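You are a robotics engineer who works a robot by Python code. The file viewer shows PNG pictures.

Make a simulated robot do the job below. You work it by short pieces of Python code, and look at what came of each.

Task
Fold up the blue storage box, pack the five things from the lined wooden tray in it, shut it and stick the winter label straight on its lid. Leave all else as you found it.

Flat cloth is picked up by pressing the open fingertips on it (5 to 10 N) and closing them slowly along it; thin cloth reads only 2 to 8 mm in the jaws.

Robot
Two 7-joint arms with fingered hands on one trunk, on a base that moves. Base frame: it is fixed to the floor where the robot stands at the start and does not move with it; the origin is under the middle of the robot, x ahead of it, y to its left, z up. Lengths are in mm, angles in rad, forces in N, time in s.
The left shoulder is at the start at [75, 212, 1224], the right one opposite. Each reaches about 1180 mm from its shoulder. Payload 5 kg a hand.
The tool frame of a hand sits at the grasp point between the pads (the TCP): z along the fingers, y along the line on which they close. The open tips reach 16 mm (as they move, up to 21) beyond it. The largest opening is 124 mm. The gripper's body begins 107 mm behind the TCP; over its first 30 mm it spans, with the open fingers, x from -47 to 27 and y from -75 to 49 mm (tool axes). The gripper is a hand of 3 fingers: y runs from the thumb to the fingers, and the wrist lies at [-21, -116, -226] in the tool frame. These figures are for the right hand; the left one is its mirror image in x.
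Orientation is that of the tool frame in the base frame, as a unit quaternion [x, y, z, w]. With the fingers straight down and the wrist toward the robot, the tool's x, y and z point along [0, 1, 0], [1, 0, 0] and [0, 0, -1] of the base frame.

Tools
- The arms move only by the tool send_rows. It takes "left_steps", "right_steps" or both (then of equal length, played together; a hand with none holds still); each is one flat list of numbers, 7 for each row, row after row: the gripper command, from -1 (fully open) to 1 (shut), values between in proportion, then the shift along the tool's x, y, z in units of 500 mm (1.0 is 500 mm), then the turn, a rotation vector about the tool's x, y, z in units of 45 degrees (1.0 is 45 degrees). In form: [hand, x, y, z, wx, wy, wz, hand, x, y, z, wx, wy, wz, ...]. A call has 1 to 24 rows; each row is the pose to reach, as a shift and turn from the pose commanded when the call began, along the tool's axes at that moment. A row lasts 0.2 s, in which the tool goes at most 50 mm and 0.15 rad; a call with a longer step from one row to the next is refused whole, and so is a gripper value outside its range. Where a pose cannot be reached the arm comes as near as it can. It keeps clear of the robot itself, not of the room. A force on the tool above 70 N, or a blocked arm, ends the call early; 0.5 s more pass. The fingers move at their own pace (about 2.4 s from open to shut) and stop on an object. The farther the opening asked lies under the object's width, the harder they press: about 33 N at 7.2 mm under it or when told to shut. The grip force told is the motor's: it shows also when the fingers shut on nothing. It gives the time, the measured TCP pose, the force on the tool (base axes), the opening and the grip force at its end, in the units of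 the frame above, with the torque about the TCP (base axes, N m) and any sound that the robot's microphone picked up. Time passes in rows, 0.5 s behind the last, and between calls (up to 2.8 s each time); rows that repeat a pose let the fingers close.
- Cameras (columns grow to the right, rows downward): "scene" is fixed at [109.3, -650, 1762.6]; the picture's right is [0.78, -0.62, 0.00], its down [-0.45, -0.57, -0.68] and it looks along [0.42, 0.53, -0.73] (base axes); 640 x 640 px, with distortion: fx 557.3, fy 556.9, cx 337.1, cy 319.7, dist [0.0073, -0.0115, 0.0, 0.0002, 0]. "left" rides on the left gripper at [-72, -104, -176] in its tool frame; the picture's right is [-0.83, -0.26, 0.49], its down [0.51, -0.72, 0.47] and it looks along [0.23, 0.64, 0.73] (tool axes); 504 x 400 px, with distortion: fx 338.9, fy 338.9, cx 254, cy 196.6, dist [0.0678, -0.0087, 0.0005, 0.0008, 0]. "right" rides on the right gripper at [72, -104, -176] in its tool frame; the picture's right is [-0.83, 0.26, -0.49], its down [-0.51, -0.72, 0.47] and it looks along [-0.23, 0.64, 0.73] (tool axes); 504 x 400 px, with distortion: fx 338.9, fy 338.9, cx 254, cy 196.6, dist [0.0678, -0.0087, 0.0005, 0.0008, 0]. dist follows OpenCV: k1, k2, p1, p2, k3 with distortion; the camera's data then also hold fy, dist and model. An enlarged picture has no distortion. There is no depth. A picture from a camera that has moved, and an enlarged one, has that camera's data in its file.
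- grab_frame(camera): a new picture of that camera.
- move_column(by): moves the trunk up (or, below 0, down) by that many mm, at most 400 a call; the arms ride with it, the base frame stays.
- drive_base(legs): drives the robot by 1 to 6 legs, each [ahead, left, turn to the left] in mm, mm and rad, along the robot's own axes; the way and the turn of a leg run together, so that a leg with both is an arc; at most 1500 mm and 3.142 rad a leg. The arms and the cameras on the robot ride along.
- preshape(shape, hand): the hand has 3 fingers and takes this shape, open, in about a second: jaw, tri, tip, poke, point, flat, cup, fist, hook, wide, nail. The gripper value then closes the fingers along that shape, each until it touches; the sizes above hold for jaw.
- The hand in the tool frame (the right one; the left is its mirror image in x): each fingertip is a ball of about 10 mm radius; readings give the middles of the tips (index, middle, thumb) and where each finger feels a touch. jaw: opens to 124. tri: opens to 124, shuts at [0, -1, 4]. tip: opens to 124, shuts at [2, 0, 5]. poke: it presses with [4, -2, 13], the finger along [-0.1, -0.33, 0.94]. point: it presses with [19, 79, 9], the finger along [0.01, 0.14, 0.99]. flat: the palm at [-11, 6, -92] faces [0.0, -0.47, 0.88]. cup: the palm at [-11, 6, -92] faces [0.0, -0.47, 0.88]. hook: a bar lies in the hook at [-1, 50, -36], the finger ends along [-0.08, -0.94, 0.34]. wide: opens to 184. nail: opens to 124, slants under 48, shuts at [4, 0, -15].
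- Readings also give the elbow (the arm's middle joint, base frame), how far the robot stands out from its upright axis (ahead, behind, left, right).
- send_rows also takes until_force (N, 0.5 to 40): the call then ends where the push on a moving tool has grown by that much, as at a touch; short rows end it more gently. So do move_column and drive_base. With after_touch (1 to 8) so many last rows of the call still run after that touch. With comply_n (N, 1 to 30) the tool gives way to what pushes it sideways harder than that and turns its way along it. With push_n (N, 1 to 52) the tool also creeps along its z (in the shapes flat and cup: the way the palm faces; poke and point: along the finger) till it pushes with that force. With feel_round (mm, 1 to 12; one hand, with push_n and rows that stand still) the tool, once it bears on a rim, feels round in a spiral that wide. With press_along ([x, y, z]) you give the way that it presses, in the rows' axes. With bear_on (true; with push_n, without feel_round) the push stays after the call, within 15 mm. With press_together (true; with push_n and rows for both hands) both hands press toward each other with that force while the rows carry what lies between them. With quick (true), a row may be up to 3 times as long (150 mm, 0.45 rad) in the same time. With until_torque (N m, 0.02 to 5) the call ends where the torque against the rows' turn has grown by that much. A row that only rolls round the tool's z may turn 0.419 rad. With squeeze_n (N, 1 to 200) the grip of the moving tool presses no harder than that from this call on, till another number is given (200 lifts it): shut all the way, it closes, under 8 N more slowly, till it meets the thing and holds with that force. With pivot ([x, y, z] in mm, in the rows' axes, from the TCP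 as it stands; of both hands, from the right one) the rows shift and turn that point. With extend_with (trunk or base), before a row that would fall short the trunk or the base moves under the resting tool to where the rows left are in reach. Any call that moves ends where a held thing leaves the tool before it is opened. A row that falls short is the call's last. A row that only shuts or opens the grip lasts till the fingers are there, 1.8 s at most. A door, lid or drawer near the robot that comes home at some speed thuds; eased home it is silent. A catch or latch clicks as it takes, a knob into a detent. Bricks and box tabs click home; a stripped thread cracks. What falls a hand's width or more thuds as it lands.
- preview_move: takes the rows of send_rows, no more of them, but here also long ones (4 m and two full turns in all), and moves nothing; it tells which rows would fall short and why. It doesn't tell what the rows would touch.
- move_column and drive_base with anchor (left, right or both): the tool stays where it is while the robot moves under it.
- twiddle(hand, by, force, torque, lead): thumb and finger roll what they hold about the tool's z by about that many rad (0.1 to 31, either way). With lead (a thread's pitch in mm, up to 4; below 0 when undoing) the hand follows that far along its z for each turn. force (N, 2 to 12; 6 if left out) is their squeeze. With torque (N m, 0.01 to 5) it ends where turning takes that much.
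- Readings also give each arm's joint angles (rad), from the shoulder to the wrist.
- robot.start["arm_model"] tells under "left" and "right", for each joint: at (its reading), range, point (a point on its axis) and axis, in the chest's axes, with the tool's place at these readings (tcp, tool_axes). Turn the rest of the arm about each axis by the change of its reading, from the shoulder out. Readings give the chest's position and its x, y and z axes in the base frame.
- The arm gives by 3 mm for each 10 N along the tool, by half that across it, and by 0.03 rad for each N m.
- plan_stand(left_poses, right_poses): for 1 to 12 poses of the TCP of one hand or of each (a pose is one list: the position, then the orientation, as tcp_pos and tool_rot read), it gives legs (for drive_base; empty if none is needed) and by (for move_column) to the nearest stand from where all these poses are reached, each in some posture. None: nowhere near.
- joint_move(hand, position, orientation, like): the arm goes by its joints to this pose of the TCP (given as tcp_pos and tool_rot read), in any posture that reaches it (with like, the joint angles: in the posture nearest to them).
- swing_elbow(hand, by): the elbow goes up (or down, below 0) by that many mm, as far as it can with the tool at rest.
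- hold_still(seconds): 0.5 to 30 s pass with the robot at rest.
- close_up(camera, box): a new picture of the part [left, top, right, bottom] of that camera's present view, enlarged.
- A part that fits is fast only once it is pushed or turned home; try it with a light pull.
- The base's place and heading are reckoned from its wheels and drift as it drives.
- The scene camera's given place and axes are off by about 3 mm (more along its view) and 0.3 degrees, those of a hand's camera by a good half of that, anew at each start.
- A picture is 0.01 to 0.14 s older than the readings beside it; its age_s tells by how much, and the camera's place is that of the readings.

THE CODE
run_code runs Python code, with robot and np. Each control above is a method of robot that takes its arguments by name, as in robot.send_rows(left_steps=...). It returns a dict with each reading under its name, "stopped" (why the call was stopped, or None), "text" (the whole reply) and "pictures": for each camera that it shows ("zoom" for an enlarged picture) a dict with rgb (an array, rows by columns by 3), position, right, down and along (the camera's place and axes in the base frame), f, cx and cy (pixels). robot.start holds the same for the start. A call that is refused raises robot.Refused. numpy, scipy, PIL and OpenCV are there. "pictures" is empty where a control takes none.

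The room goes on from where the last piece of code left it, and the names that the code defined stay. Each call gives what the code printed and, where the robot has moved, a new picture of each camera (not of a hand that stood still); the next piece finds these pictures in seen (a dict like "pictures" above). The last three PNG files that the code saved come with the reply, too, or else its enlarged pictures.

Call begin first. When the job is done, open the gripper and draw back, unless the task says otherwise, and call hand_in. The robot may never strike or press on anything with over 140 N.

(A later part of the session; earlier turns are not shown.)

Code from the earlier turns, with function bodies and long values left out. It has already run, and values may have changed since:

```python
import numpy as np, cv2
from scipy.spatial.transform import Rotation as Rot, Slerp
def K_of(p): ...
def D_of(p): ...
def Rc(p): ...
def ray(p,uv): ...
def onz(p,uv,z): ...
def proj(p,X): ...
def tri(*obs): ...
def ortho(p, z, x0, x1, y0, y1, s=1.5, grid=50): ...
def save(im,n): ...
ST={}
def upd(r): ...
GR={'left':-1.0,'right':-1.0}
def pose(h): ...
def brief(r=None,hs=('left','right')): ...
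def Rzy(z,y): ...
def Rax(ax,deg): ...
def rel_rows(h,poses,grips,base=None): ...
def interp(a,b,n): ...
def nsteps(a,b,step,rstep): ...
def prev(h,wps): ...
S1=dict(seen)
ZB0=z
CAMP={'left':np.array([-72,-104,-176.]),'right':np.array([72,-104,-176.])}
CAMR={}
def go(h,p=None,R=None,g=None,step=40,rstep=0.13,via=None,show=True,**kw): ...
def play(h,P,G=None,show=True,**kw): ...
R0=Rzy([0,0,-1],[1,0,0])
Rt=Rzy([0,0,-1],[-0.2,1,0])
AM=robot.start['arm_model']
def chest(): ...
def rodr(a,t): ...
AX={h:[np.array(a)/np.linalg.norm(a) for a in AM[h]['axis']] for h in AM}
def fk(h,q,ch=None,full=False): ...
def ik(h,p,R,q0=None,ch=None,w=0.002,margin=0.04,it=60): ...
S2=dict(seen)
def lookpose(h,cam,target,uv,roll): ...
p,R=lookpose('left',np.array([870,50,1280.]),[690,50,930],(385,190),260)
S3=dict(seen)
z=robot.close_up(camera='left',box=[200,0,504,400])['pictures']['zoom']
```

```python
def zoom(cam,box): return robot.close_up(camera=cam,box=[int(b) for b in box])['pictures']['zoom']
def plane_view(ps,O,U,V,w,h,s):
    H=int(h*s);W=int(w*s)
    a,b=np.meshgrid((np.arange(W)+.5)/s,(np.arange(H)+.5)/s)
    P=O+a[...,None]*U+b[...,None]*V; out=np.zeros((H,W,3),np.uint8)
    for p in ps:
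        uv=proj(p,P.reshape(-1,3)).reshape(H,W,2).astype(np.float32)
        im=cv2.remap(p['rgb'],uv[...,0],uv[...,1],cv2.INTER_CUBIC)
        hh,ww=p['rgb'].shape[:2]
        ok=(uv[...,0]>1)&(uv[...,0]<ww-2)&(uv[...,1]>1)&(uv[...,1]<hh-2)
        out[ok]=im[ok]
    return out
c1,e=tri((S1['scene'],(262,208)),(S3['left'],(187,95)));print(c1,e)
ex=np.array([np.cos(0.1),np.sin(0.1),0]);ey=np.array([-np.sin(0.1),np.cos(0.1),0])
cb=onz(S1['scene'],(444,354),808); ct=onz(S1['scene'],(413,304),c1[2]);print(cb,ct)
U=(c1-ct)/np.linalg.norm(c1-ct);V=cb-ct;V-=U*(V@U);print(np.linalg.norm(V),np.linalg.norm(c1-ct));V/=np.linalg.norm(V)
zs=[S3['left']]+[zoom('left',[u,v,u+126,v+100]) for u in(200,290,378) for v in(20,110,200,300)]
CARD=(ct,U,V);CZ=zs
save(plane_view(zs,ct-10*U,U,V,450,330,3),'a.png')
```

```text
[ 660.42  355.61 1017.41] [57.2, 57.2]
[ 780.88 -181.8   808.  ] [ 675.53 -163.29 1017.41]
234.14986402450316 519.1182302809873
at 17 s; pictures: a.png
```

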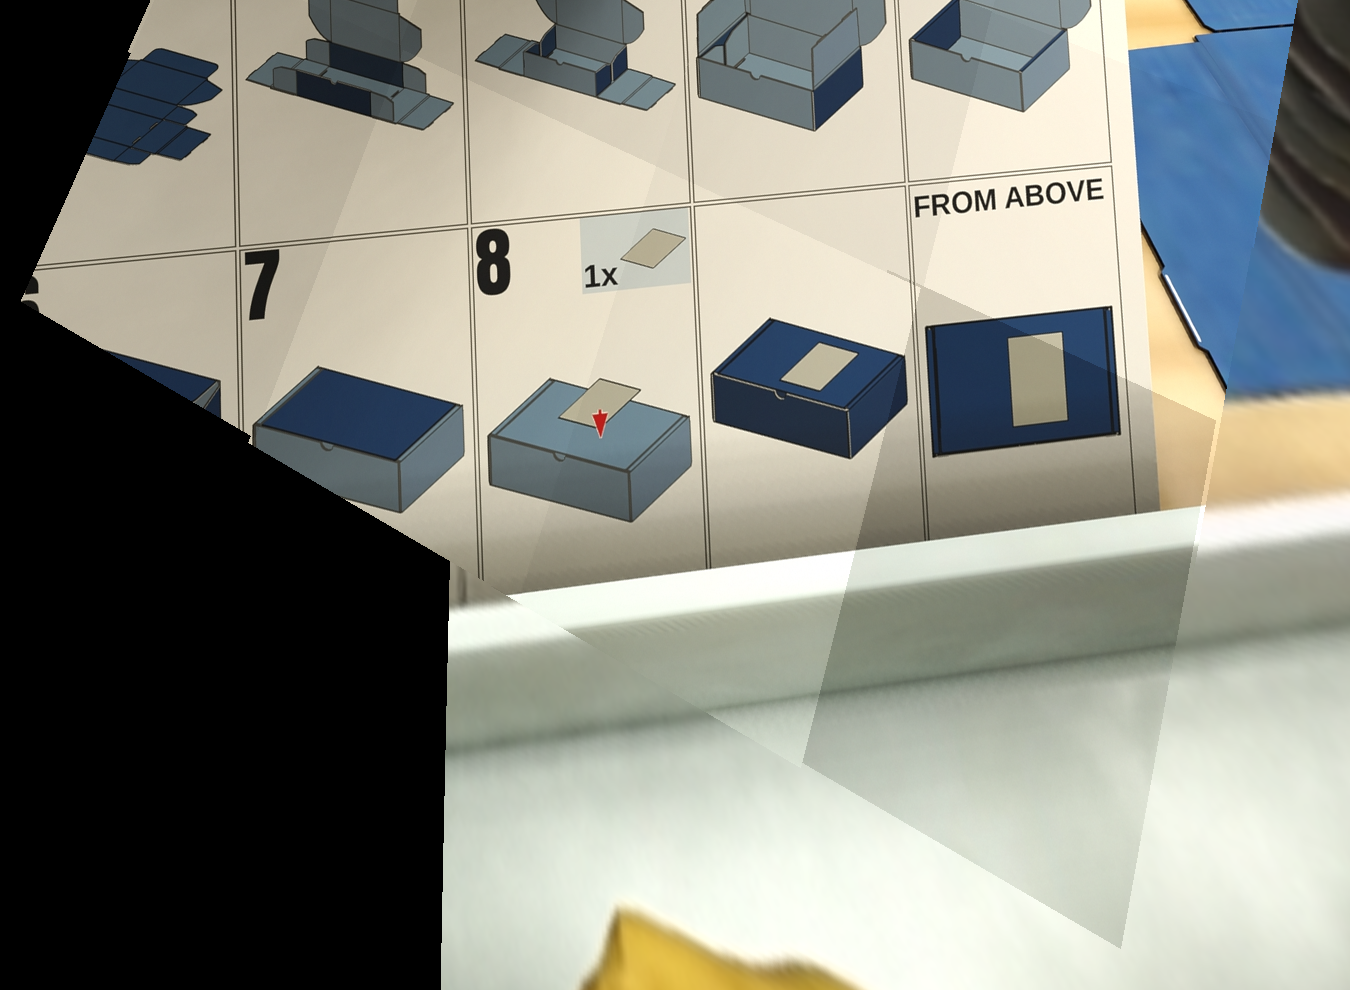

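```python
S3={'left':robot.grab_frame(camera='left')['pictures']['left']}
c1,e=tri((S1['scene'],(262,208)),(S3['left'],(187,95)));print(c1,e)
cb=onz(S1['scene'],(444,354),808); ct=onz(S1['scene'],(413,304),c1[2]);print(cb,ct)
U=(c1-ct)/np.linalg.norm(c1-ct);V=cb-ct;V-=U*(V@U);print(np.linalg.norm(V),np.linalg.norm(c1-ct));V/=np.linalg.norm(V)
zs[0]=S3['left']
save(plane_view(zs,ct-10*U,U,V,450,330,3),'a.png')
p,R=pose('left')
r=go('left',p+[0,-130,0],R)
zs2=[r['pictures']['left']]+[zoom('left',[u,v,u+126,v+100]) for u in(260,378) for v in(110,200,300)]
save(plane_view(zs2,ct-10*U,U,V,300,330,3.3),'b.png')
```

```text
[ 588.01  214.09 1064.99] [3.9, 3.9]
[ 780.88 -181.8   808.  ] [ 639.38 -194.37 1064.99]
293.59380665210864 411.67663574181245
left p [ 699.4 -105.6 1145.5] z [-0.38 -0.52 -0.76] y [-0.43  0.83 -0.36] F [-0.4, 0.6, 0.5] w 123.8 gf 0.1 elb [502.4, 215.0, 1429.6]
Traceback (most recent call last):
  File "code11", line 10, in <module>
    zs2=[r['pictures']['left']]+[zoom('left',[u,v,u+126,v+100]) for u in(260,378) for v in(110,200,300)]
         ~~~~~~~~~~~~~^^^^^^^^
KeyError: 'left'
at 18 s; pictures: scene, left, a.png
```

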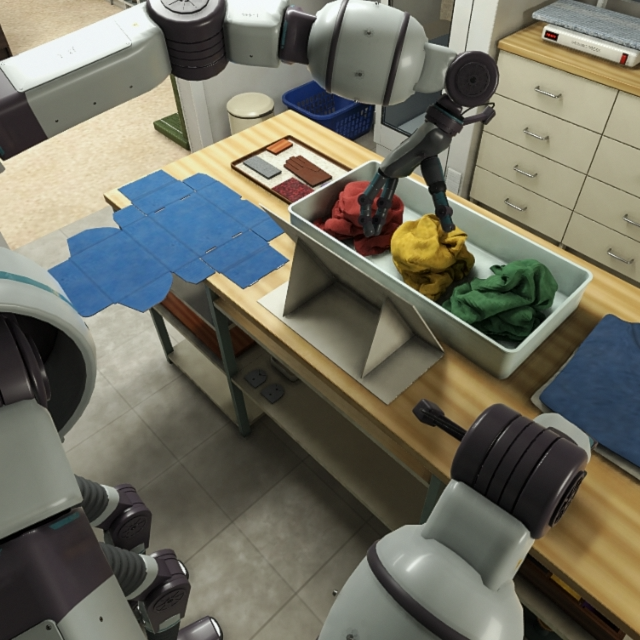

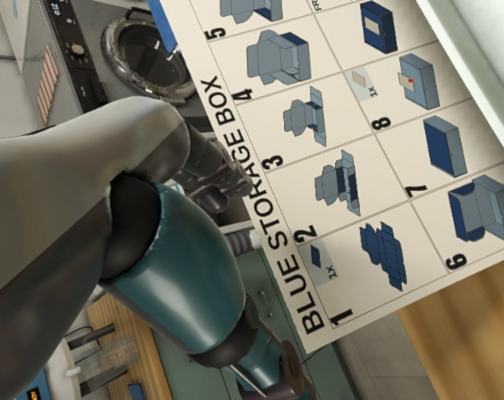

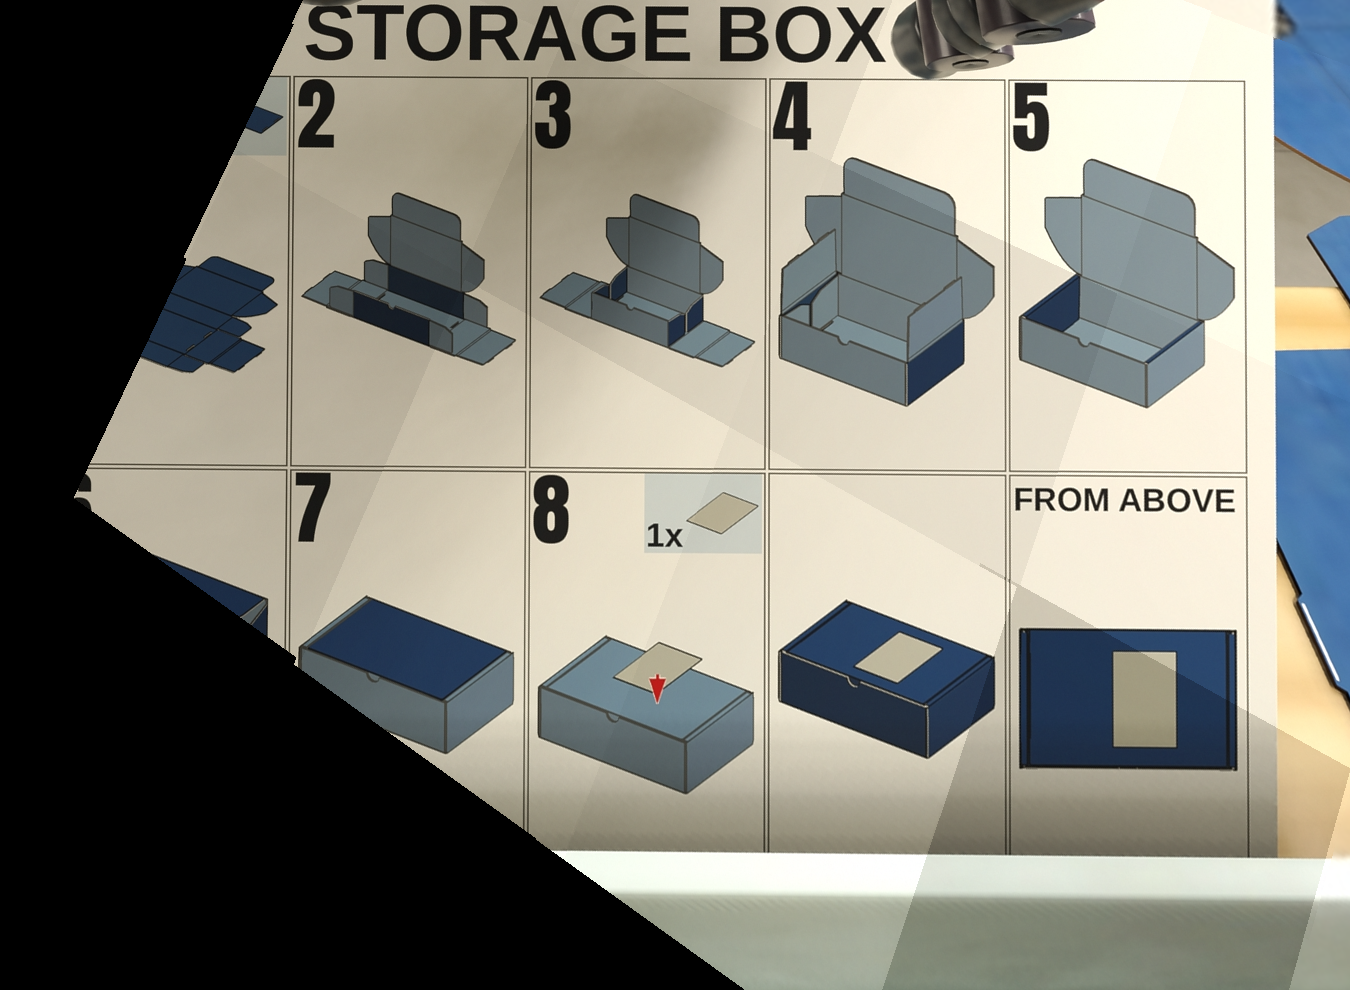

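```python
def grab(c): return robot.grab_frame(camera=c)['pictures'][c]
zs2=[grab('left')]+[zoom('left',[u,v,u+126,v+100]) for u in(280,378) for v in(100,170,240)]
save(plane_view(zs2,ct-10*U,U,V,260,300,4),'a.png')
save(zoom('left',[420,165,504,255])['rgb'],'b.png')
```

```text
at 18 s; pictures: a.png, b.png
```

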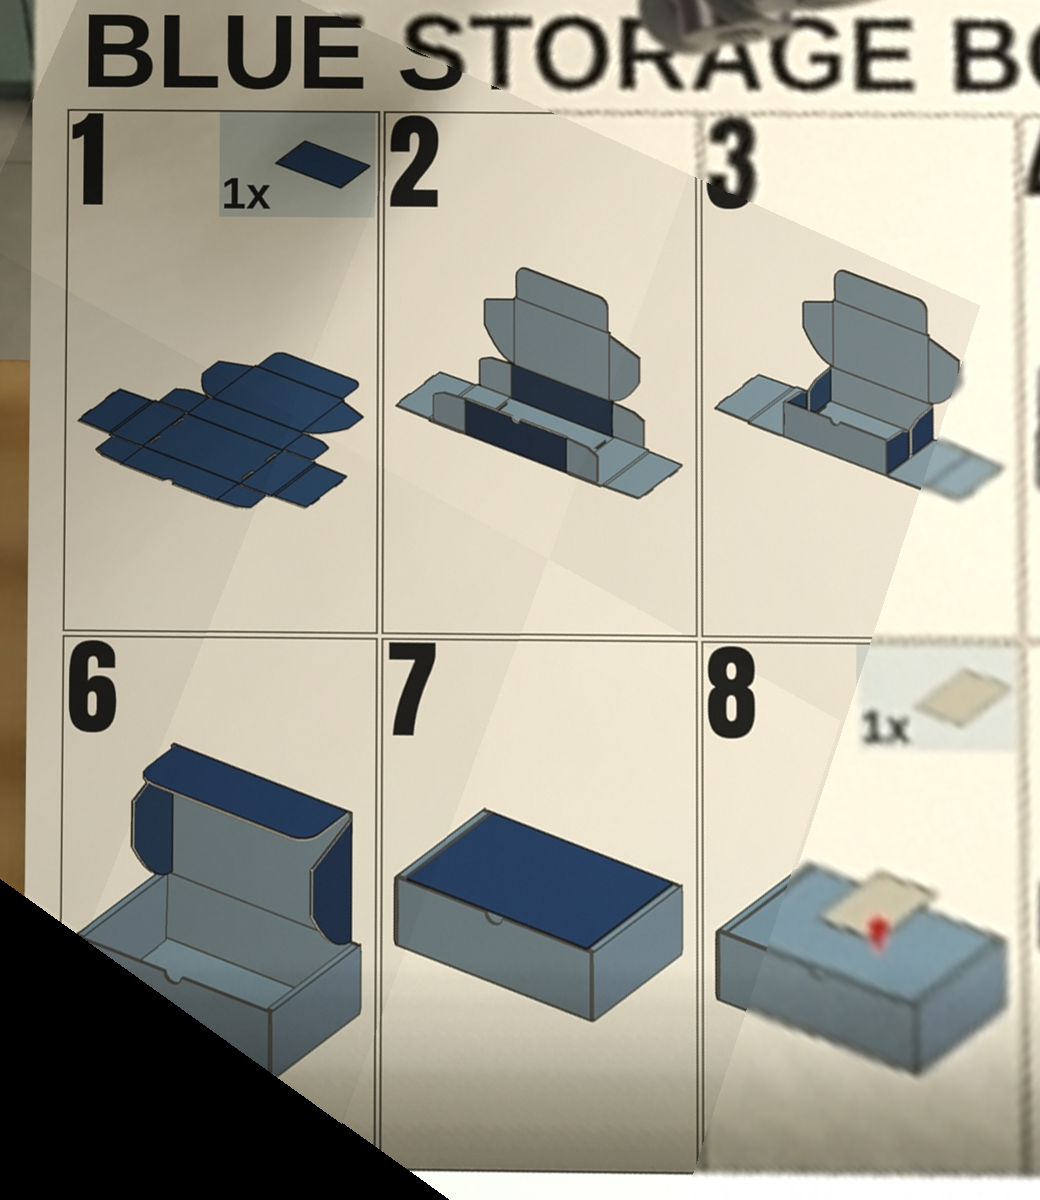

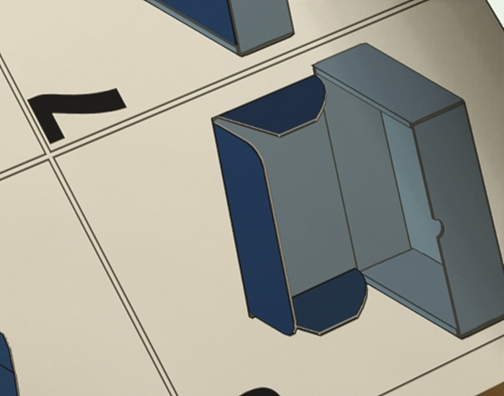

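```python
Rt=Rzy([0,0,-1],[0,1,0])
r=go('left',[500,450,1160],Rt,via=[([720,-50,1180],pose('left')[1]),([700,200,1190],Rzy([-0.1,0,-1],[0,1,0]))])
A=grab('left');save(A['rgb'],'a.png')
p,R=lookpose('left',np.array([520,330,1330.]),[0,700,300],(385,190),0)
for roll in range(0,360,30):
    p,R=lookpose('left',np.array([520,330,1330.]),[0,700,300],(385,190),roll)
    q,e,a=ik('left',p,R)
    if e<2 and a<0.02: print(roll,p,R[:,2],R[:,1],q)
print(ST['left_joint angles'])
```

```text
left p [ 496.5  459.  1157. ] z [ 0.01  0.   -1.  ] y [-0.  1. -0.] F [-0.4, 0.5, -0.9] w 123.8 gf 0.0 elb [173.1, 657.1, 1455.9]
0 [ 476.05  471.2  1171.55] [-0.73  0.52 -0.45] [ 0.46 -0.11 -0.88] [ 2.46  1.08 -2.36  1.89  1.71 -1.78  0.17]
30 [ 506.45  445.   1146.79] [-0.53  0.7  -0.48] [ 0.19 -0.46 -0.87] [ 2.38  0.99 -2.33  1.85  1.79 -1.68 -0.3 ]
330 [ 434.81  475.65 1193.96] [-0.83  0.27 -0.48] [ 0.55  0.31 -0.77] [ 2.55  1.17 -2.37  1.98  1.67 -1.92  0.68]
[2.555, 1.25, -2.356, 2.238, 1.297, -1.894, 2.431]
at 23 s; pictures: scene, left, a.png
```

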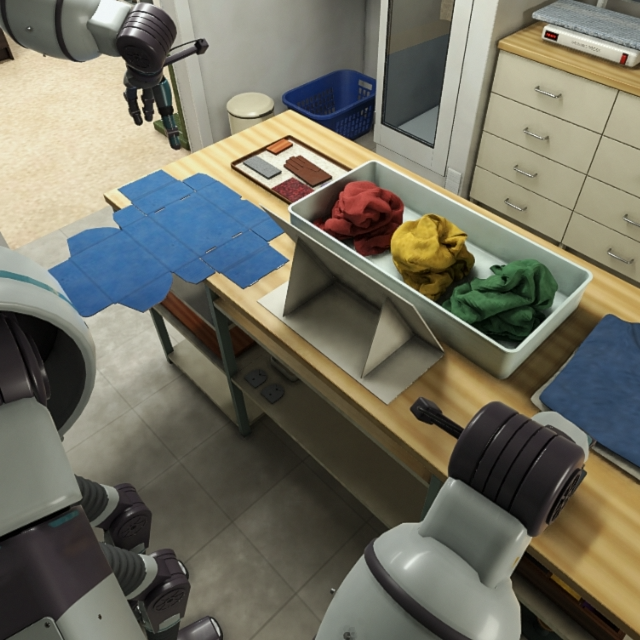

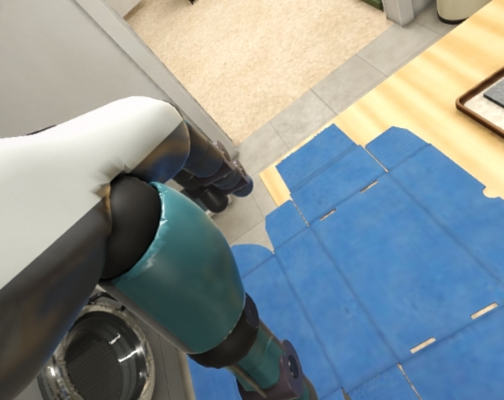

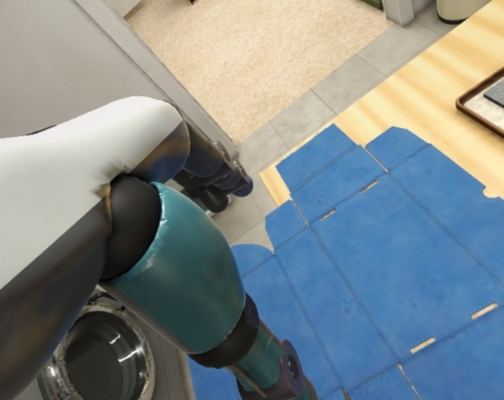

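```python
S4=dict(seen)
z=zoom('left',[230,110,504,400]);save(ortho(z,806,380,800,420,930,s=2),'c.png')
p,R=lookpose('left',np.array([560,430,1330.]),[0,750,300],(385,190),330)
r=go('left',p,R)
A=grab('left');save(A['rgb'],'a.png')
save(ortho(A,0,-900,600,-300,1700,s=0.5,grid=200),'b.png')
```

```text
left p [ 463.4  565.  1193.6] z [-0.86  0.18 -0.48] y [ 0.51  0.37 -0.77] F [0.0, 0.3, -1.0] w 123.8 gf 0.1 elb [184.2, 653.3, 1446.2]
at 27 s; pictures: scene, left, c.png, a.png, b.png
```

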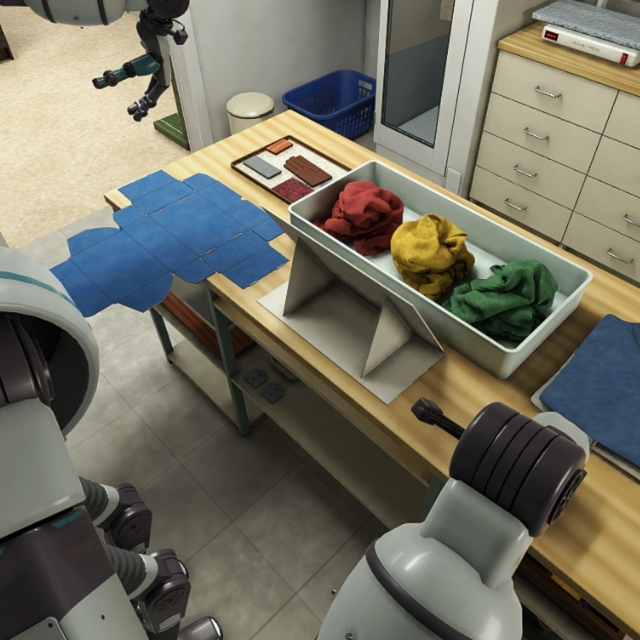

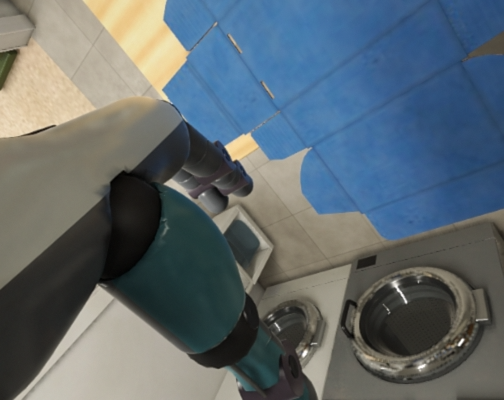

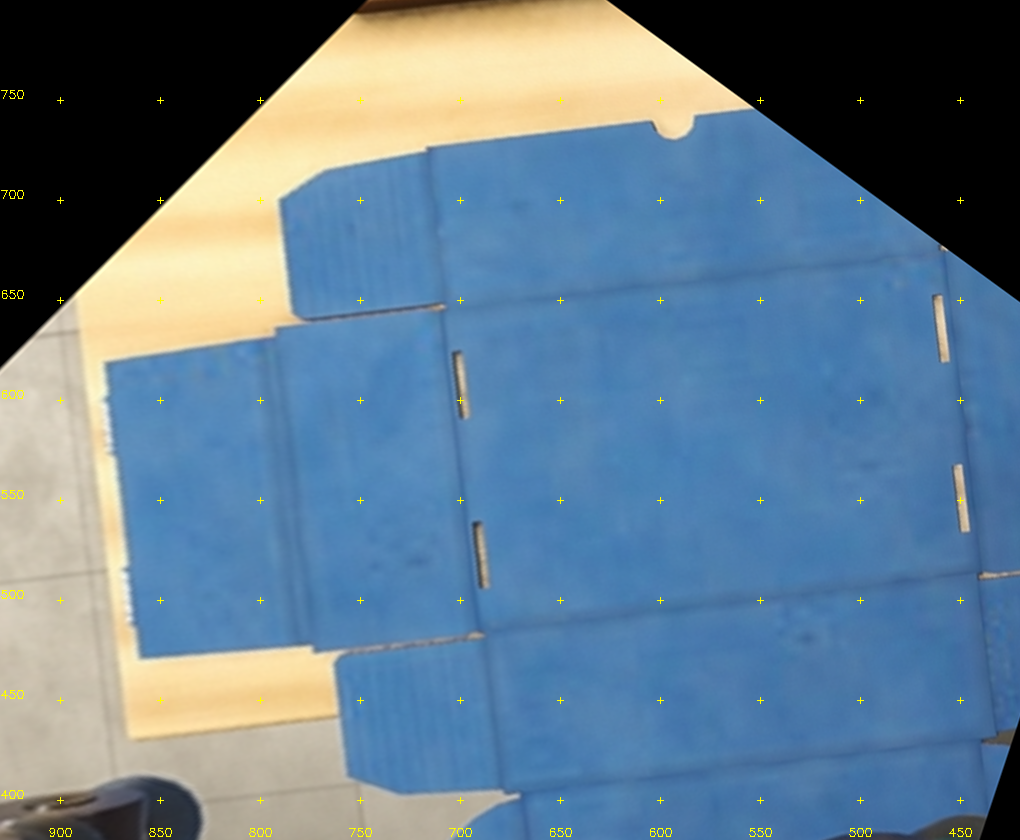

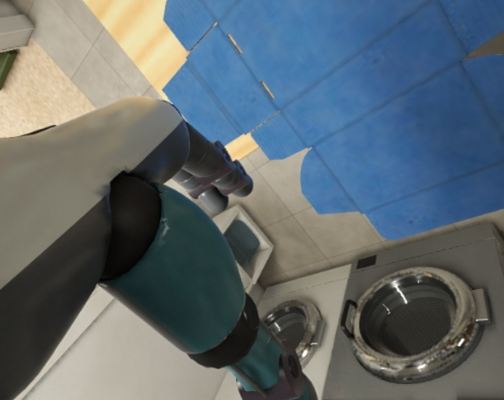

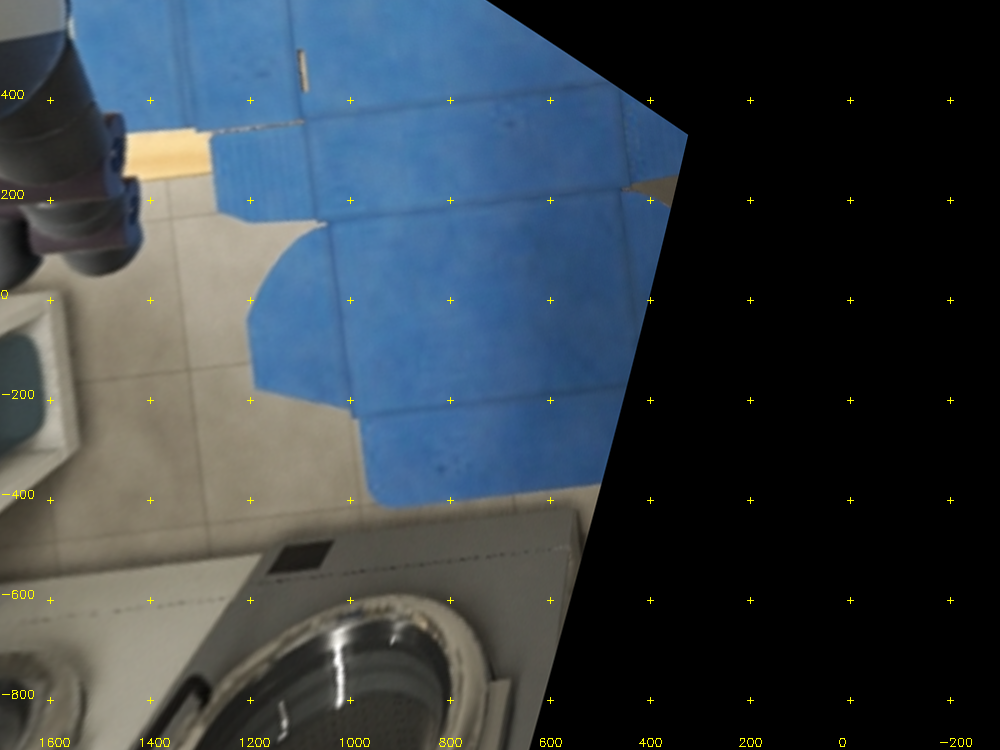

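```python
S5=dict(seen)
P1=S4['left'];
# slot centres through ortho guesses
for a,b in[((610,711),(608,700)),((530,701),(522,689)),((642,467),(636,460)),((556,456),(551,449))]:
    print(tri((ZB0,proj(ZB0,[*a,806])[0]),(P1,proj(P1,[*b,806])[0])))
best=[]
for roll in range(0,360,20):
    p,R=lookpose('left',np.array([520,600,1250.]),[0,0,700],(385,190),roll)
    q,e,a=ik('left',p,R)
    if e<2 and a<0.02: print(roll,p,R[:,2],R[:,1],q)
print(ST['left_joint angles'])
```

```text
(array([605.72, 694.28, 816.65]), [1.8, 1.8])
(array([523.34, 679.46, 821.21]), [0.0, 0.0])
(array([636.18, 457.87, 814.23]), [1.3, 1.3])
(array([551.83, 447.35, 813.8 ]), [0.6, 0.6])
40 [ 338.04  505.47 1179.77] [-0.48 -0.87 -0.09] [-0.4   0.31 -0.87] [ 0.42  1.74 -0.44  1.75  2.37 -1.97  1.5 ]
60 [ 339.14  526.31 1156.  ] [-0.63 -0.78 -0.05] [-0.15  0.19 -0.97] [ 0.5   1.67 -0.5   1.69  2.28 -1.97  1.14]
100 [ 367.24  548.64 1105.07] [-0.85 -0.51 -0.14] [ 0.28 -0.22 -0.94] [ 2.31  1.5  -2.35  1.56  2.23 -1.86  0.39]
120 [ 390.86  547.44 1084.06] [-0.9  -0.37 -0.25] [ 0.4  -0.45 -0.8 ] [ 2.23  1.42 -2.35  1.5   2.3  -1.76  0.01]
140 [ 417.28  537.83 1069.56] [-0.89 -0.25 -0.38] [ 0.44 -0.67 -0.6 ] [ 2.17  1.35 -2.33  1.46  2.38 -1.7  -0.34]
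160 [ 443.32  520.99 1063.31] [-0.83 -0.16 -0.53] [ 0.4  -0.84 -0.36] [ 2.12  1.3  -2.3   1.44  2.46 -1.66 -0.67]
180 [ 465.84  498.95 1066.07] [-0.73 -0.12 -0.68] [ 0.27 -0.96 -0.12] [ 2.1   1.26 -2.25  1.44  2.52 -1.65 -0.97]
200 [ 482.12  474.35 1077.51] [-0.59 -0.13 -0.8 ] [ 0.08 -0.99  0.1 ] [ 2.1   1.24 -2.22  1.47  2.58 -1.65 -1.26]
220 [ 490.19  450.18 1096.24] [-0.44 -0.18 -0.88] [-0.16 -0.95  0.28] [ 2.12  1.24 -2.2   1.52  2.63 -1.67 -1.54]
240 [ 489.1   429.34 1120.02] [-0.29 -0.28 -0.92] [-0.41 -0.83  0.38] [ 2.17  1.26 -2.2   1.57  2.66 -1.69 -1.83]
260 [ 478.95  414.35 1145.96] [-0.16 -0.41 -0.9 ] [-0.65 -0.65  0.41] [ 2.26  1.28 -2.23  1.64  2.69 -1.73 -2.12]
[2.494, 1.237, -2.314, 1.772, 1.569, -1.97, 0.536]
at 27 s; pictures: none, as the robot has not moved
```

```python
p,R=lookpose('left',np.array([520,600,1250.]),[0,0,700],(385,190),120)
r=go('left',p,R)
A=grab('left');S6=A
im=A['rgb'].copy()
im=cv2.resize(im,None,fx=2,fy=2)
for x in(0,100,200,300):
    pts=proj(A,[[x,0,z] for z in range(0,1300,100)])*2
    for i,q in enumerate(pts):
        cv2.circle(im,tuple(int(v) for v in q),3,(255,255,0) if i!=8 else (255,0,0),-1)
save(im,'a.png')
im=cv2.resize(grab('scene')['rgb'],None,fx=1.5,fy=1.5);B=S1['scene']
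for x in(0,100,200,300):
    pts=proj(B,[[x,0,z] for z in range(0,1300,100)])*1.5
    for i,q in enumerate(pts):
        cv2.circle(im,tuple(int(v) for v in q),3,(255,255,0) if i!=8 else (255,0,0),-1)
save(im,'b.png')
```

```text
left p [ 390.2  546.6 1084.8] z [-0.9  -0.37 -0.24] y [ 0.4  -0.45 -0.79] F [0.4, 1.2, -0.5] w 123.8 gf 0.2 elb [122.1, 683.5, 1357.0]
at 29 s; pictures: scene, left, a.png, b.png
```

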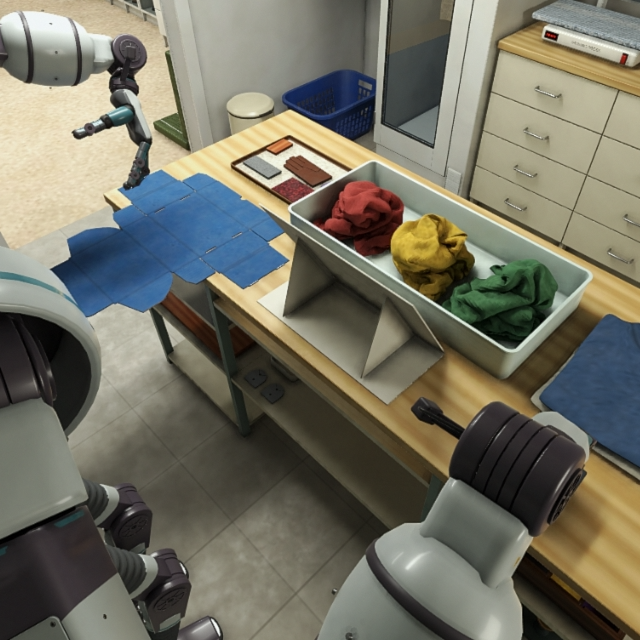

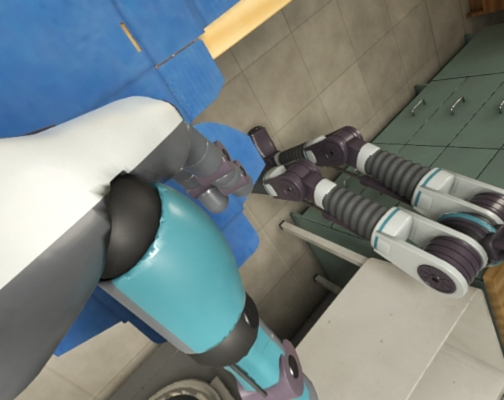

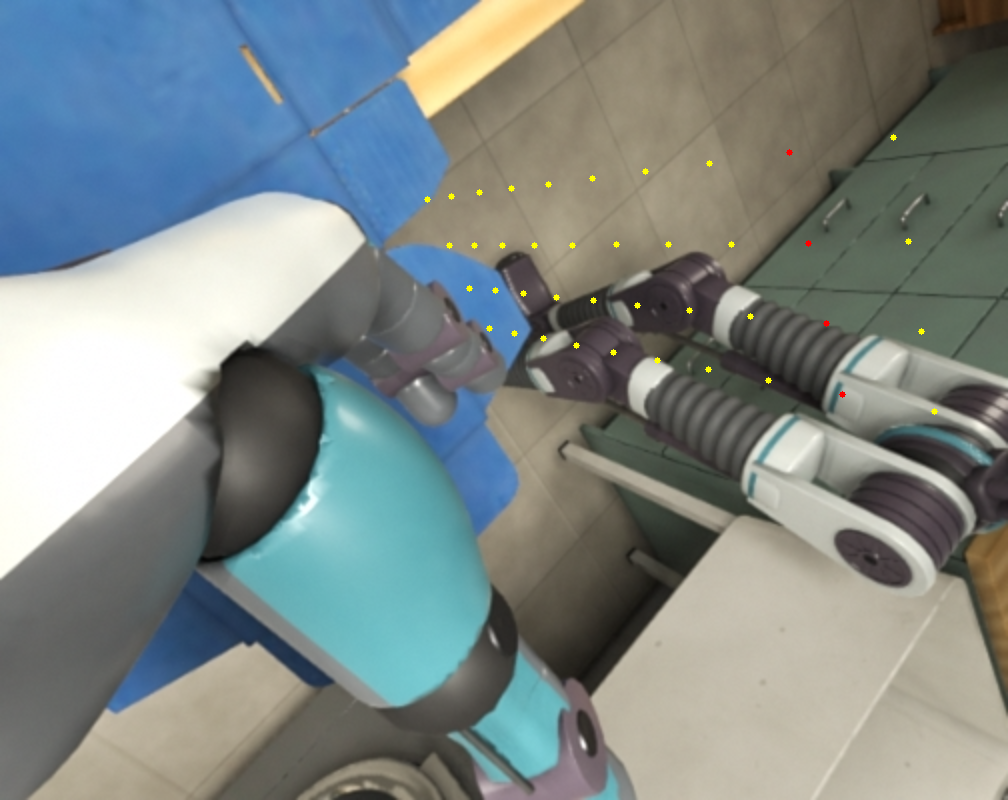

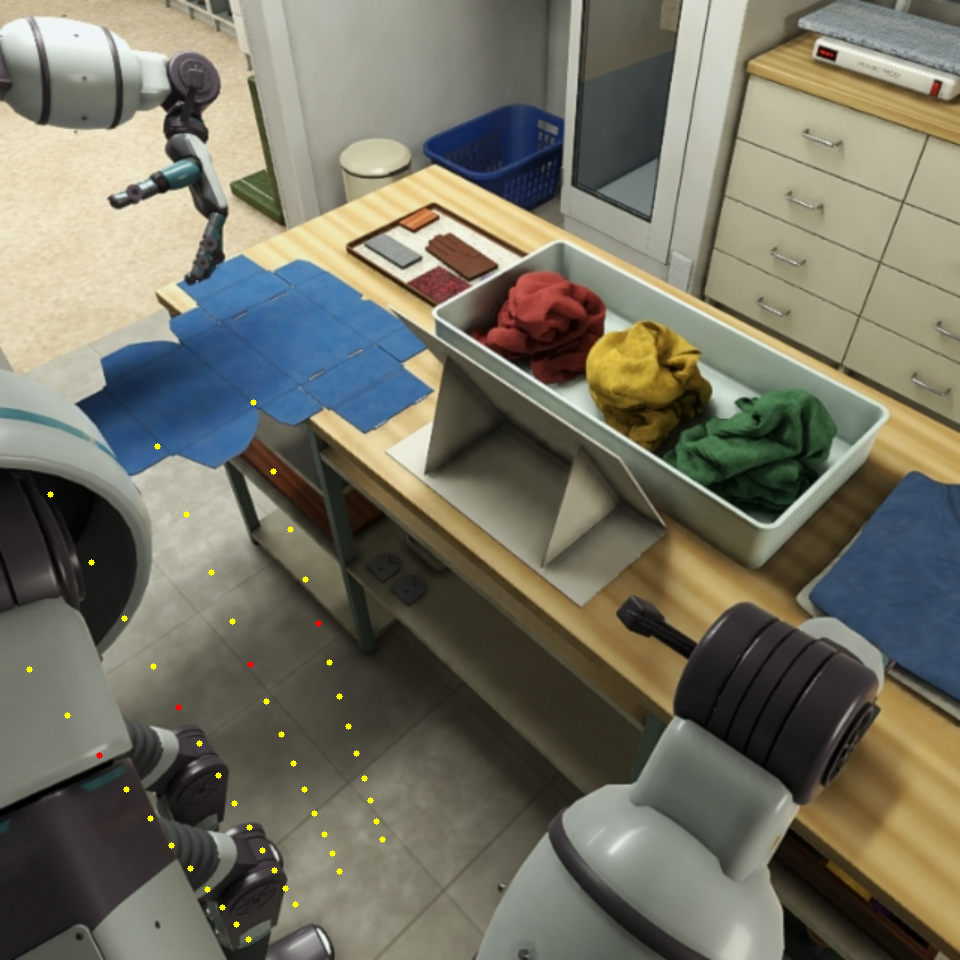

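```python
r=go('left',[450,330,1150],Rzy([0,0,-1],[1,0,0]))
r=go('right',[400,-330,1180],Rzy([0,0,-1],[1,0,0]))
print(ST['left_joint angles'],ST['right_joint angles'],ST['stands out'])
```

```text
> left hand out of reach, approached as far as the arm can: row 11 (row 11: joint 4 at its end (1 is at the shoulder); short by 13.0 mm and 0.07 rad)
left p [ 447.4  339.  1145.5] z [-0.07 -0.03 -1.  ] y [ 1.   -0.01 -0.06] F [-0.6, 0.5, 0.6] w 123.8 gf 0.1 elb [48.0, 693.1, 1343.8]
  > right hand out of reach, approached as far as the arm can: row 5 (row 5: joint 4 at its end (1 is at the shoulder); short by 39.0 mm and 0.0 rad)
right p [ 427.  -401.4 1161. ] z [ 0.  0. -1.] y [ 1. -0.  0.] F [0.3, 0.0, -0.3] w 123.9 gf 0.1 elb [22.6, -636.1, 1129.7]
[2.241, 1.62, -1.902, 2.513, 1.192, -1.262, 0.953] [0.072, 1.054, 0.583, 2.517, 1.129, -1.682, 0.583] [545.0, 260.0, 772.0, 734.0]
at 33 s; pictures: scene, right, left
```

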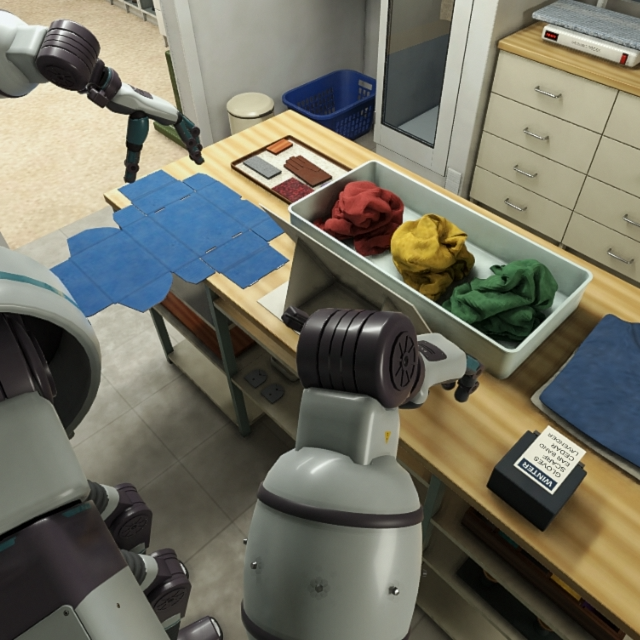

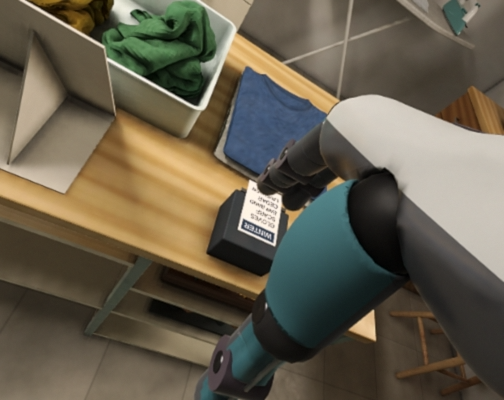

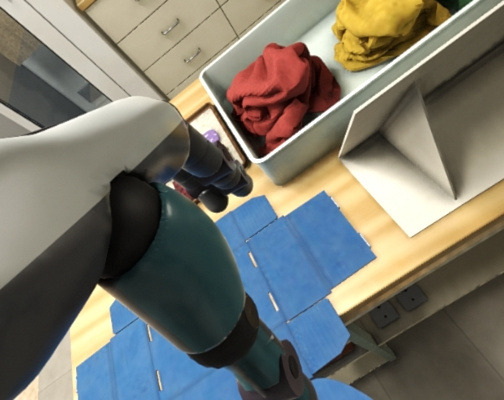

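```python
S7=dict(seen)
r=upd(robot.drive_base(legs=[[5,500,0],[0,0,0.113]]));print(r['text'])
```

```text
time_s: 38.4
left_tcp_pos: [404.8, 896.2, 1145.2]
left_tool_rot: [0.667, 0.744, -0.036, -0.01]
left_ft_force: [-0.2, -0.6, -0.6]
left_torque: [0.0, 0.02, 0.03]
left_grip_width: 123.8
left_grip_force: 0.0
left_shape: jaw
left_fingertips: [[-9.4, 71.1, 5.0], [16.3, 72.1, 5.4], [0.3, -71.8, 1.9]]
left_joint angles: [2.241, 1.62, -1.902, 2.513, 1.192, -1.262, 0.953]
left_elbow: [-36.8, 1198.2, 1341.9]
right_tcp_pos: [473.0, 158.6, 1161.3]
right_tool_rot: [0.665, 0.747, -0.001, -0.003]
right_ft_force: [0.8, -0.9, 0.0]
right_torque: [0.03, 0.01, -0.01]
right_grip_width: 123.9
right_grip_force: 0.0
right_shape: jaw
right_fingertips: [[9.0, 71.3, 4.0], [-15.9, 71.8, 5.4], [-0.2, -72.7, 2.2]]
right_joint angles: [0.073, 1.058, 0.581, 2.513, 1.133, -1.682, 0.586]
right_elbow: [100.4, -124.8, 1131.1]
trunk travel left (down, up): [-532.0, 31.0]
robot x, y, heading: [-2.5, 510.7, 0.119]
stands out: [545.0, 260.0, 772.0, 735.0]
chest position: [10.9, 506.8, 1354.0]
chest axes: [[0.9639, 0.1165, -0.2394], [-0.1197, 0.9928, 0.0008], [0.2378, 0.0279, 0.9709]]
at 38 s; pictures: scene, right, left
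```

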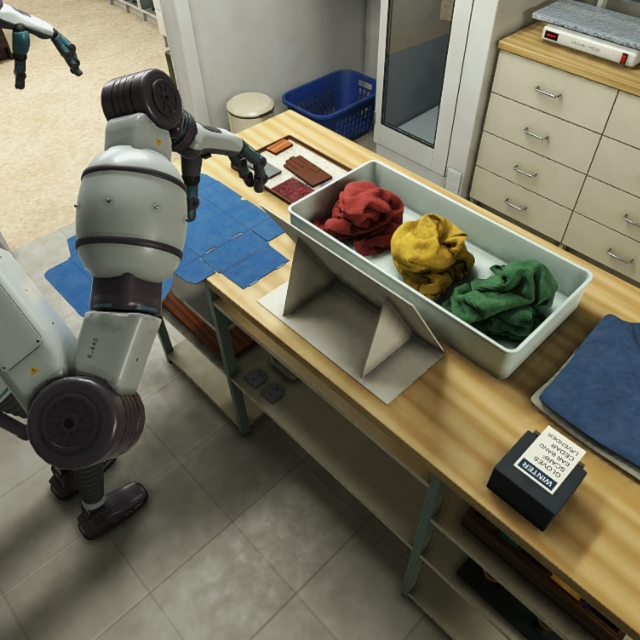

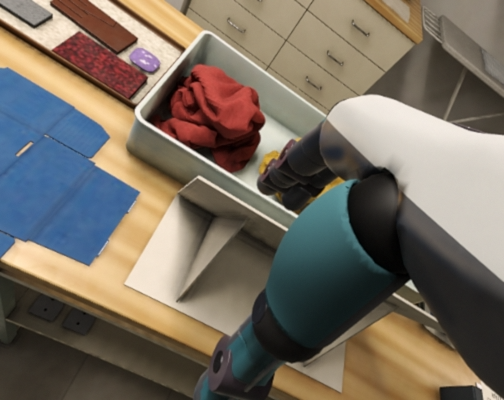

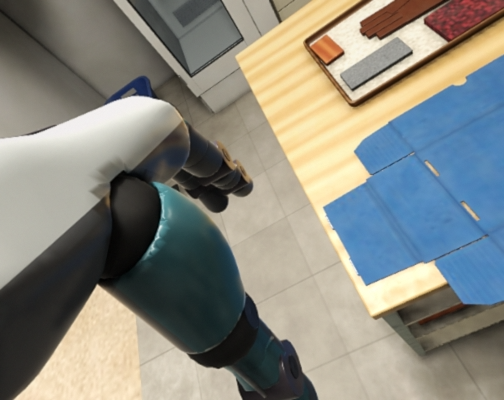

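```python
TH=0.115
ex=np.array([np.cos(TH),np.sin(TH),0]);ey=np.array([-np.sin(TH),np.cos(TH),0]);ez=np.array([0,0,1.])
def B(u,v,w): return u*ex+v*ey+w*ez
def go2(L,Rr,gl=None,gr=None,step=40,rstep=0.13,show=True,**kw):
    # L, Rr: lists of waypoints (same length)
    if gl is not None: GR['left']=gl
    if gr is not None: GR['right']=gr
    a=pose('left');b=pose('right');PL=[];PR=[]
    for l,r_ in zip(L,Rr):
        l=a if l is None else (np.array(l[0],float),l[1]); r_=b if r_ is None else (np.array(r_[0],float),r_[1])
        n=max(nsteps(a,l,step,rstep),nsteps(b,r_,step,rstep));PL+=interp(a,l,n);PR+=interp(b,r_,n);a,b=l,r_
    return play2(PL,PR,show=show,**kw)
def play2(PL,PR,GL=None,GRr=None,show=True,**kw):
    GL=GL or [GR['left']]*len(PL);GRr=GRr or [GR['right']]*len(PR)
    for i in range(0,len(PL),24):
        r=upd(robot.send_rows(left_steps=rel_rows('left',PL[i:i+24],GL[i:i+24]),right_steps=rel_rows('right',PR[i:i+24],GRr[i:i+24]),**kw))
        GR['left']=GL[i:i+24][-1];GR['right']=GRr[i:i+24][-1]
        if r['stopped']: break
    if show: brief(r)
    return r
C0=np.array([578,575,815.])
for h,sg in(('left',1),('right',-1)):
  for roll in range(0,360,20):
    p,R=lookpose(h,C0+B(-90,110*sg,420),C0+B(0,20*sg,0),(254+sg*125,190),roll)
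    q,e,a=ik(h,p,R)
    if e<2 and a<0.02: print(h,roll,p,R[:,2],R[:,1],q)
```

```text
left 0 [ 585.83  583.85 1071.32] [ 0.6   0.19 -0.78] [-0.42 -0.75 -0.51] [ 2.16  0.58 -2.05  2.1   1.51 -0.84 -0.93]
left 20 [ 562.51  563.89 1069.54] [ 0.68  0.04 -0.73] [-0.61 -0.53 -0.59] [ 2.18  0.55 -2.07  2.16  1.51 -0.83 -1.21]
left 40 [ 534.18  552.92 1064.88] [ 0.71 -0.14 -0.69] [-0.7  -0.26 -0.66] [ 2.2   0.55 -2.1   2.23  1.5  -0.84 -1.49]
left 140 [ 434.75  636.34 1025.57] [ 0.09 -0.67 -0.74] [ 0.13  0.74 -0.66] [ 1.9   0.94 -1.91  2.45  1.25 -1.25  2.96]
left 160 [ 440.55  666.23 1021.31] [-0.08 -0.61 -0.79] [ 0.41  0.7  -0.58] [ 1.94  0.99 -1.96  2.42  1.23 -1.22  2.54]
left 180 [ 456.04  692.75 1020.  ] [-0.21 -0.5  -0.84] [ 0.66  0.56 -0.5 ] [ 1.98  1.02 -1.99  2.36  1.22 -1.18  2.13]
left 200 [ 479.36  712.7  1021.78] [-0.3  -0.34 -0.89] [ 0.84  0.34 -0.41] [ 2.01  1.02 -2.01  2.3   1.22 -1.14  1.72]
left 220 [ 507.69  723.68 1026.44] [-0.32 -0.16 -0.93] [ 0.94  0.07 -0.34] [ 2.04  0.99 -2.02  2.22  1.24 -1.08  1.34]
left 240 [ 537.62  724.36 1033.42] [-0.29  0.02 -0.96] [ 0.93 -0.22 -0.28] [ 2.05  0.94 -2.02  2.15  1.28 -1.02  0.97]
left 260 [ 565.54  714.66 1041.88] [-0.2   0.17 -0.97] [ 0.83 -0.49 -0.26] [ 2.07  0.87 -2.02  2.09  1.32 -0.97  0.62]
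left 280 [ 588.07  695.75 1050.79] [-0.06  0.29 -0.95] [ 0.64 -0.72 -0.26] [ 2.08  0.8  -2.02  2.05  1.37 -0.93  0.28]
left 300 [ 602.51  669.91 1059.08] [ 0.11  0.36 -0.93] [ 0.39 -0.87 -0.29] [ 2.1   0.74 -2.02  2.03  1.42 -0.89 -0.04]
left 320 [ 607.11  640.25 1065.76] [ 0.29  0.36 -0.88] [ 0.11 -0.93 -0.35] [ 2.12  0.67 -2.02  2.03  1.46 -0.87 -0.35]
left 340 [ 601.32  610.37 1070.01] [ 0.46  0.3  -0.83] [-0.18 -0.89 -0.42] [ 2.14  0.62 -2.03  2.05  1.49 -0.85 -0.65]
right 60 [ 548.15  584.85 1067.62] [ 0.67  0.19 -0.71] [-0.74  0.26 -0.62] [ 1.25  0.55 -1.06  2.19  1.18 -1.67 -1.51]
right 80 [ 576.84  574.71 1070.61] [ 0.65  0.02 -0.76] [-0.65  0.53 -0.54] [ 1.25  0.54 -1.02  2.12  1.15 -1.65 -1.24]
right 100 [ 600.7   555.61 1070.57] [ 0.57 -0.14 -0.81] [-0.47  0.75 -0.46] [ 1.24  0.55 -0.98  2.07  1.12 -1.64 -0.97]
right 120 [ 616.88  529.85 1067.5 ] [ 0.43 -0.25 -0.86] [-0.23  0.9  -0.38] [ 1.21  0.57 -0.92  2.04  1.09 -1.63 -0.7 ]
right 140 [ 623.4   500.54 1061.77] [ 0.27 -0.32 -0.91] [ 0.06  0.95 -0.31] [ 1.17  0.61 -0.87  2.03  1.05 -1.64 -0.42]
right 160 [ 619.5   471.21 1054.07] [ 0.08 -0.32 -0.94] [ 0.35  0.9  -0.27] [ 1.12  0.65 -0.81  2.04  1.02 -1.66 -0.13]
right 180 [ 605.63  445.41 1045.33] [-0.09 -0.26 -0.96] [ 0.6   0.75 -0.26] [ 1.05  0.69 -0.75  2.08  0.99 -1.69  0.18]
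right 200 [ 583.47  426.24 1036.61] [-0.23 -0.14 -0.96] [ 0.8   0.53 -0.27] [ 0.98  0.74 -0.69  2.13  0.97 -1.72  0.5 ]
right 220 [ 555.7   416.01 1028.95] [-0.33  0.02 -0.94] [ 0.91  0.26 -0.31] [ 0.9   0.77 -0.64  2.2   0.95 -1.77  0.85]
right 240 [ 525.66  415.97 1023.28] [-0.37  0.19 -0.91] [ 0.92 -0.02 -0.38] [ 0.83  0.78 -0.6   2.27  0.94 -1.83  1.21]
right 260 [ 496.97  426.11 1020.29] [-0.34  0.37 -0.86] [ 0.84 -0.3  -0.46] [ 0.77  0.77 -0.57  2.34  0.94 -1.9   1.59]
right 280 [ 473.11  445.21 1020.33] [-0.26  0.52 -0.81] [ 0.66 -0.52 -0.55] [ 0.77  0.77 -0.61  2.4   0.96 -1.93  2.02]
right 300 [ 456.93  470.97 1023.4 ] [-0.13  0.64 -0.76] [ 0.41 -0.66 -0.63] [ 0.81  0.75 -0.7   2.44  1.01 -1.95  2.47]
right 320 [ 450.41  500.28 1029.14] [ 0.04  0.7  -0.71] [ 0.13 -0.71 -0.69] [ 0.88  0.71 -0.79  2.45  1.05 -1.95  2.93]
at 38 s; pictures: none, as the robot has not moved
```

```python
VL=lookpose('left',C0+B(-90,130,420),C0+B(0,20,0),(379,190),220)
VR=lookpose('right',C0+B(-90,-110,420),C0+B(0,-20,0),(129,190),220)
r=go2([([470,820,1130],pose('left')[1]),VL],[([490,390,1150],pose('right')[1]),VR])
PL_=grab('left');PR_=grab('right')
save(ortho(PL_,815,380,800,250,930,s=1.7),'a.png');save(ortho(PR_,815,380,800,250,930,s=1.7),'b.png')
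```

```text
> right hand out of reach, approached as far as the arm can: row 1 (row 1: joint 4 at its end (1 is at the shoulder); short by 38.0 mm and 0.0 rad)
left p [ 417.5  885.4 1143.7] z [-0.06 -0.04 -1.  ] y [ 0.99  0.11 -0.07] F [-0.1, -0.8, 0.3] w 123.8 gf 0.1 elb [-11.5, 1201.3, 1354.0]
right p [ 473.8  161.4 1162.9] z [-0.01 -0.   -1.  ] y [ 0.99  0.12 -0.01] F [0.2, 0.3, -0.3] w 123.9 gf 0.0 elb [102.6, -126.2, 1132.0]
at 39 s; pictures: scene, right, left, a.png, b.png
```

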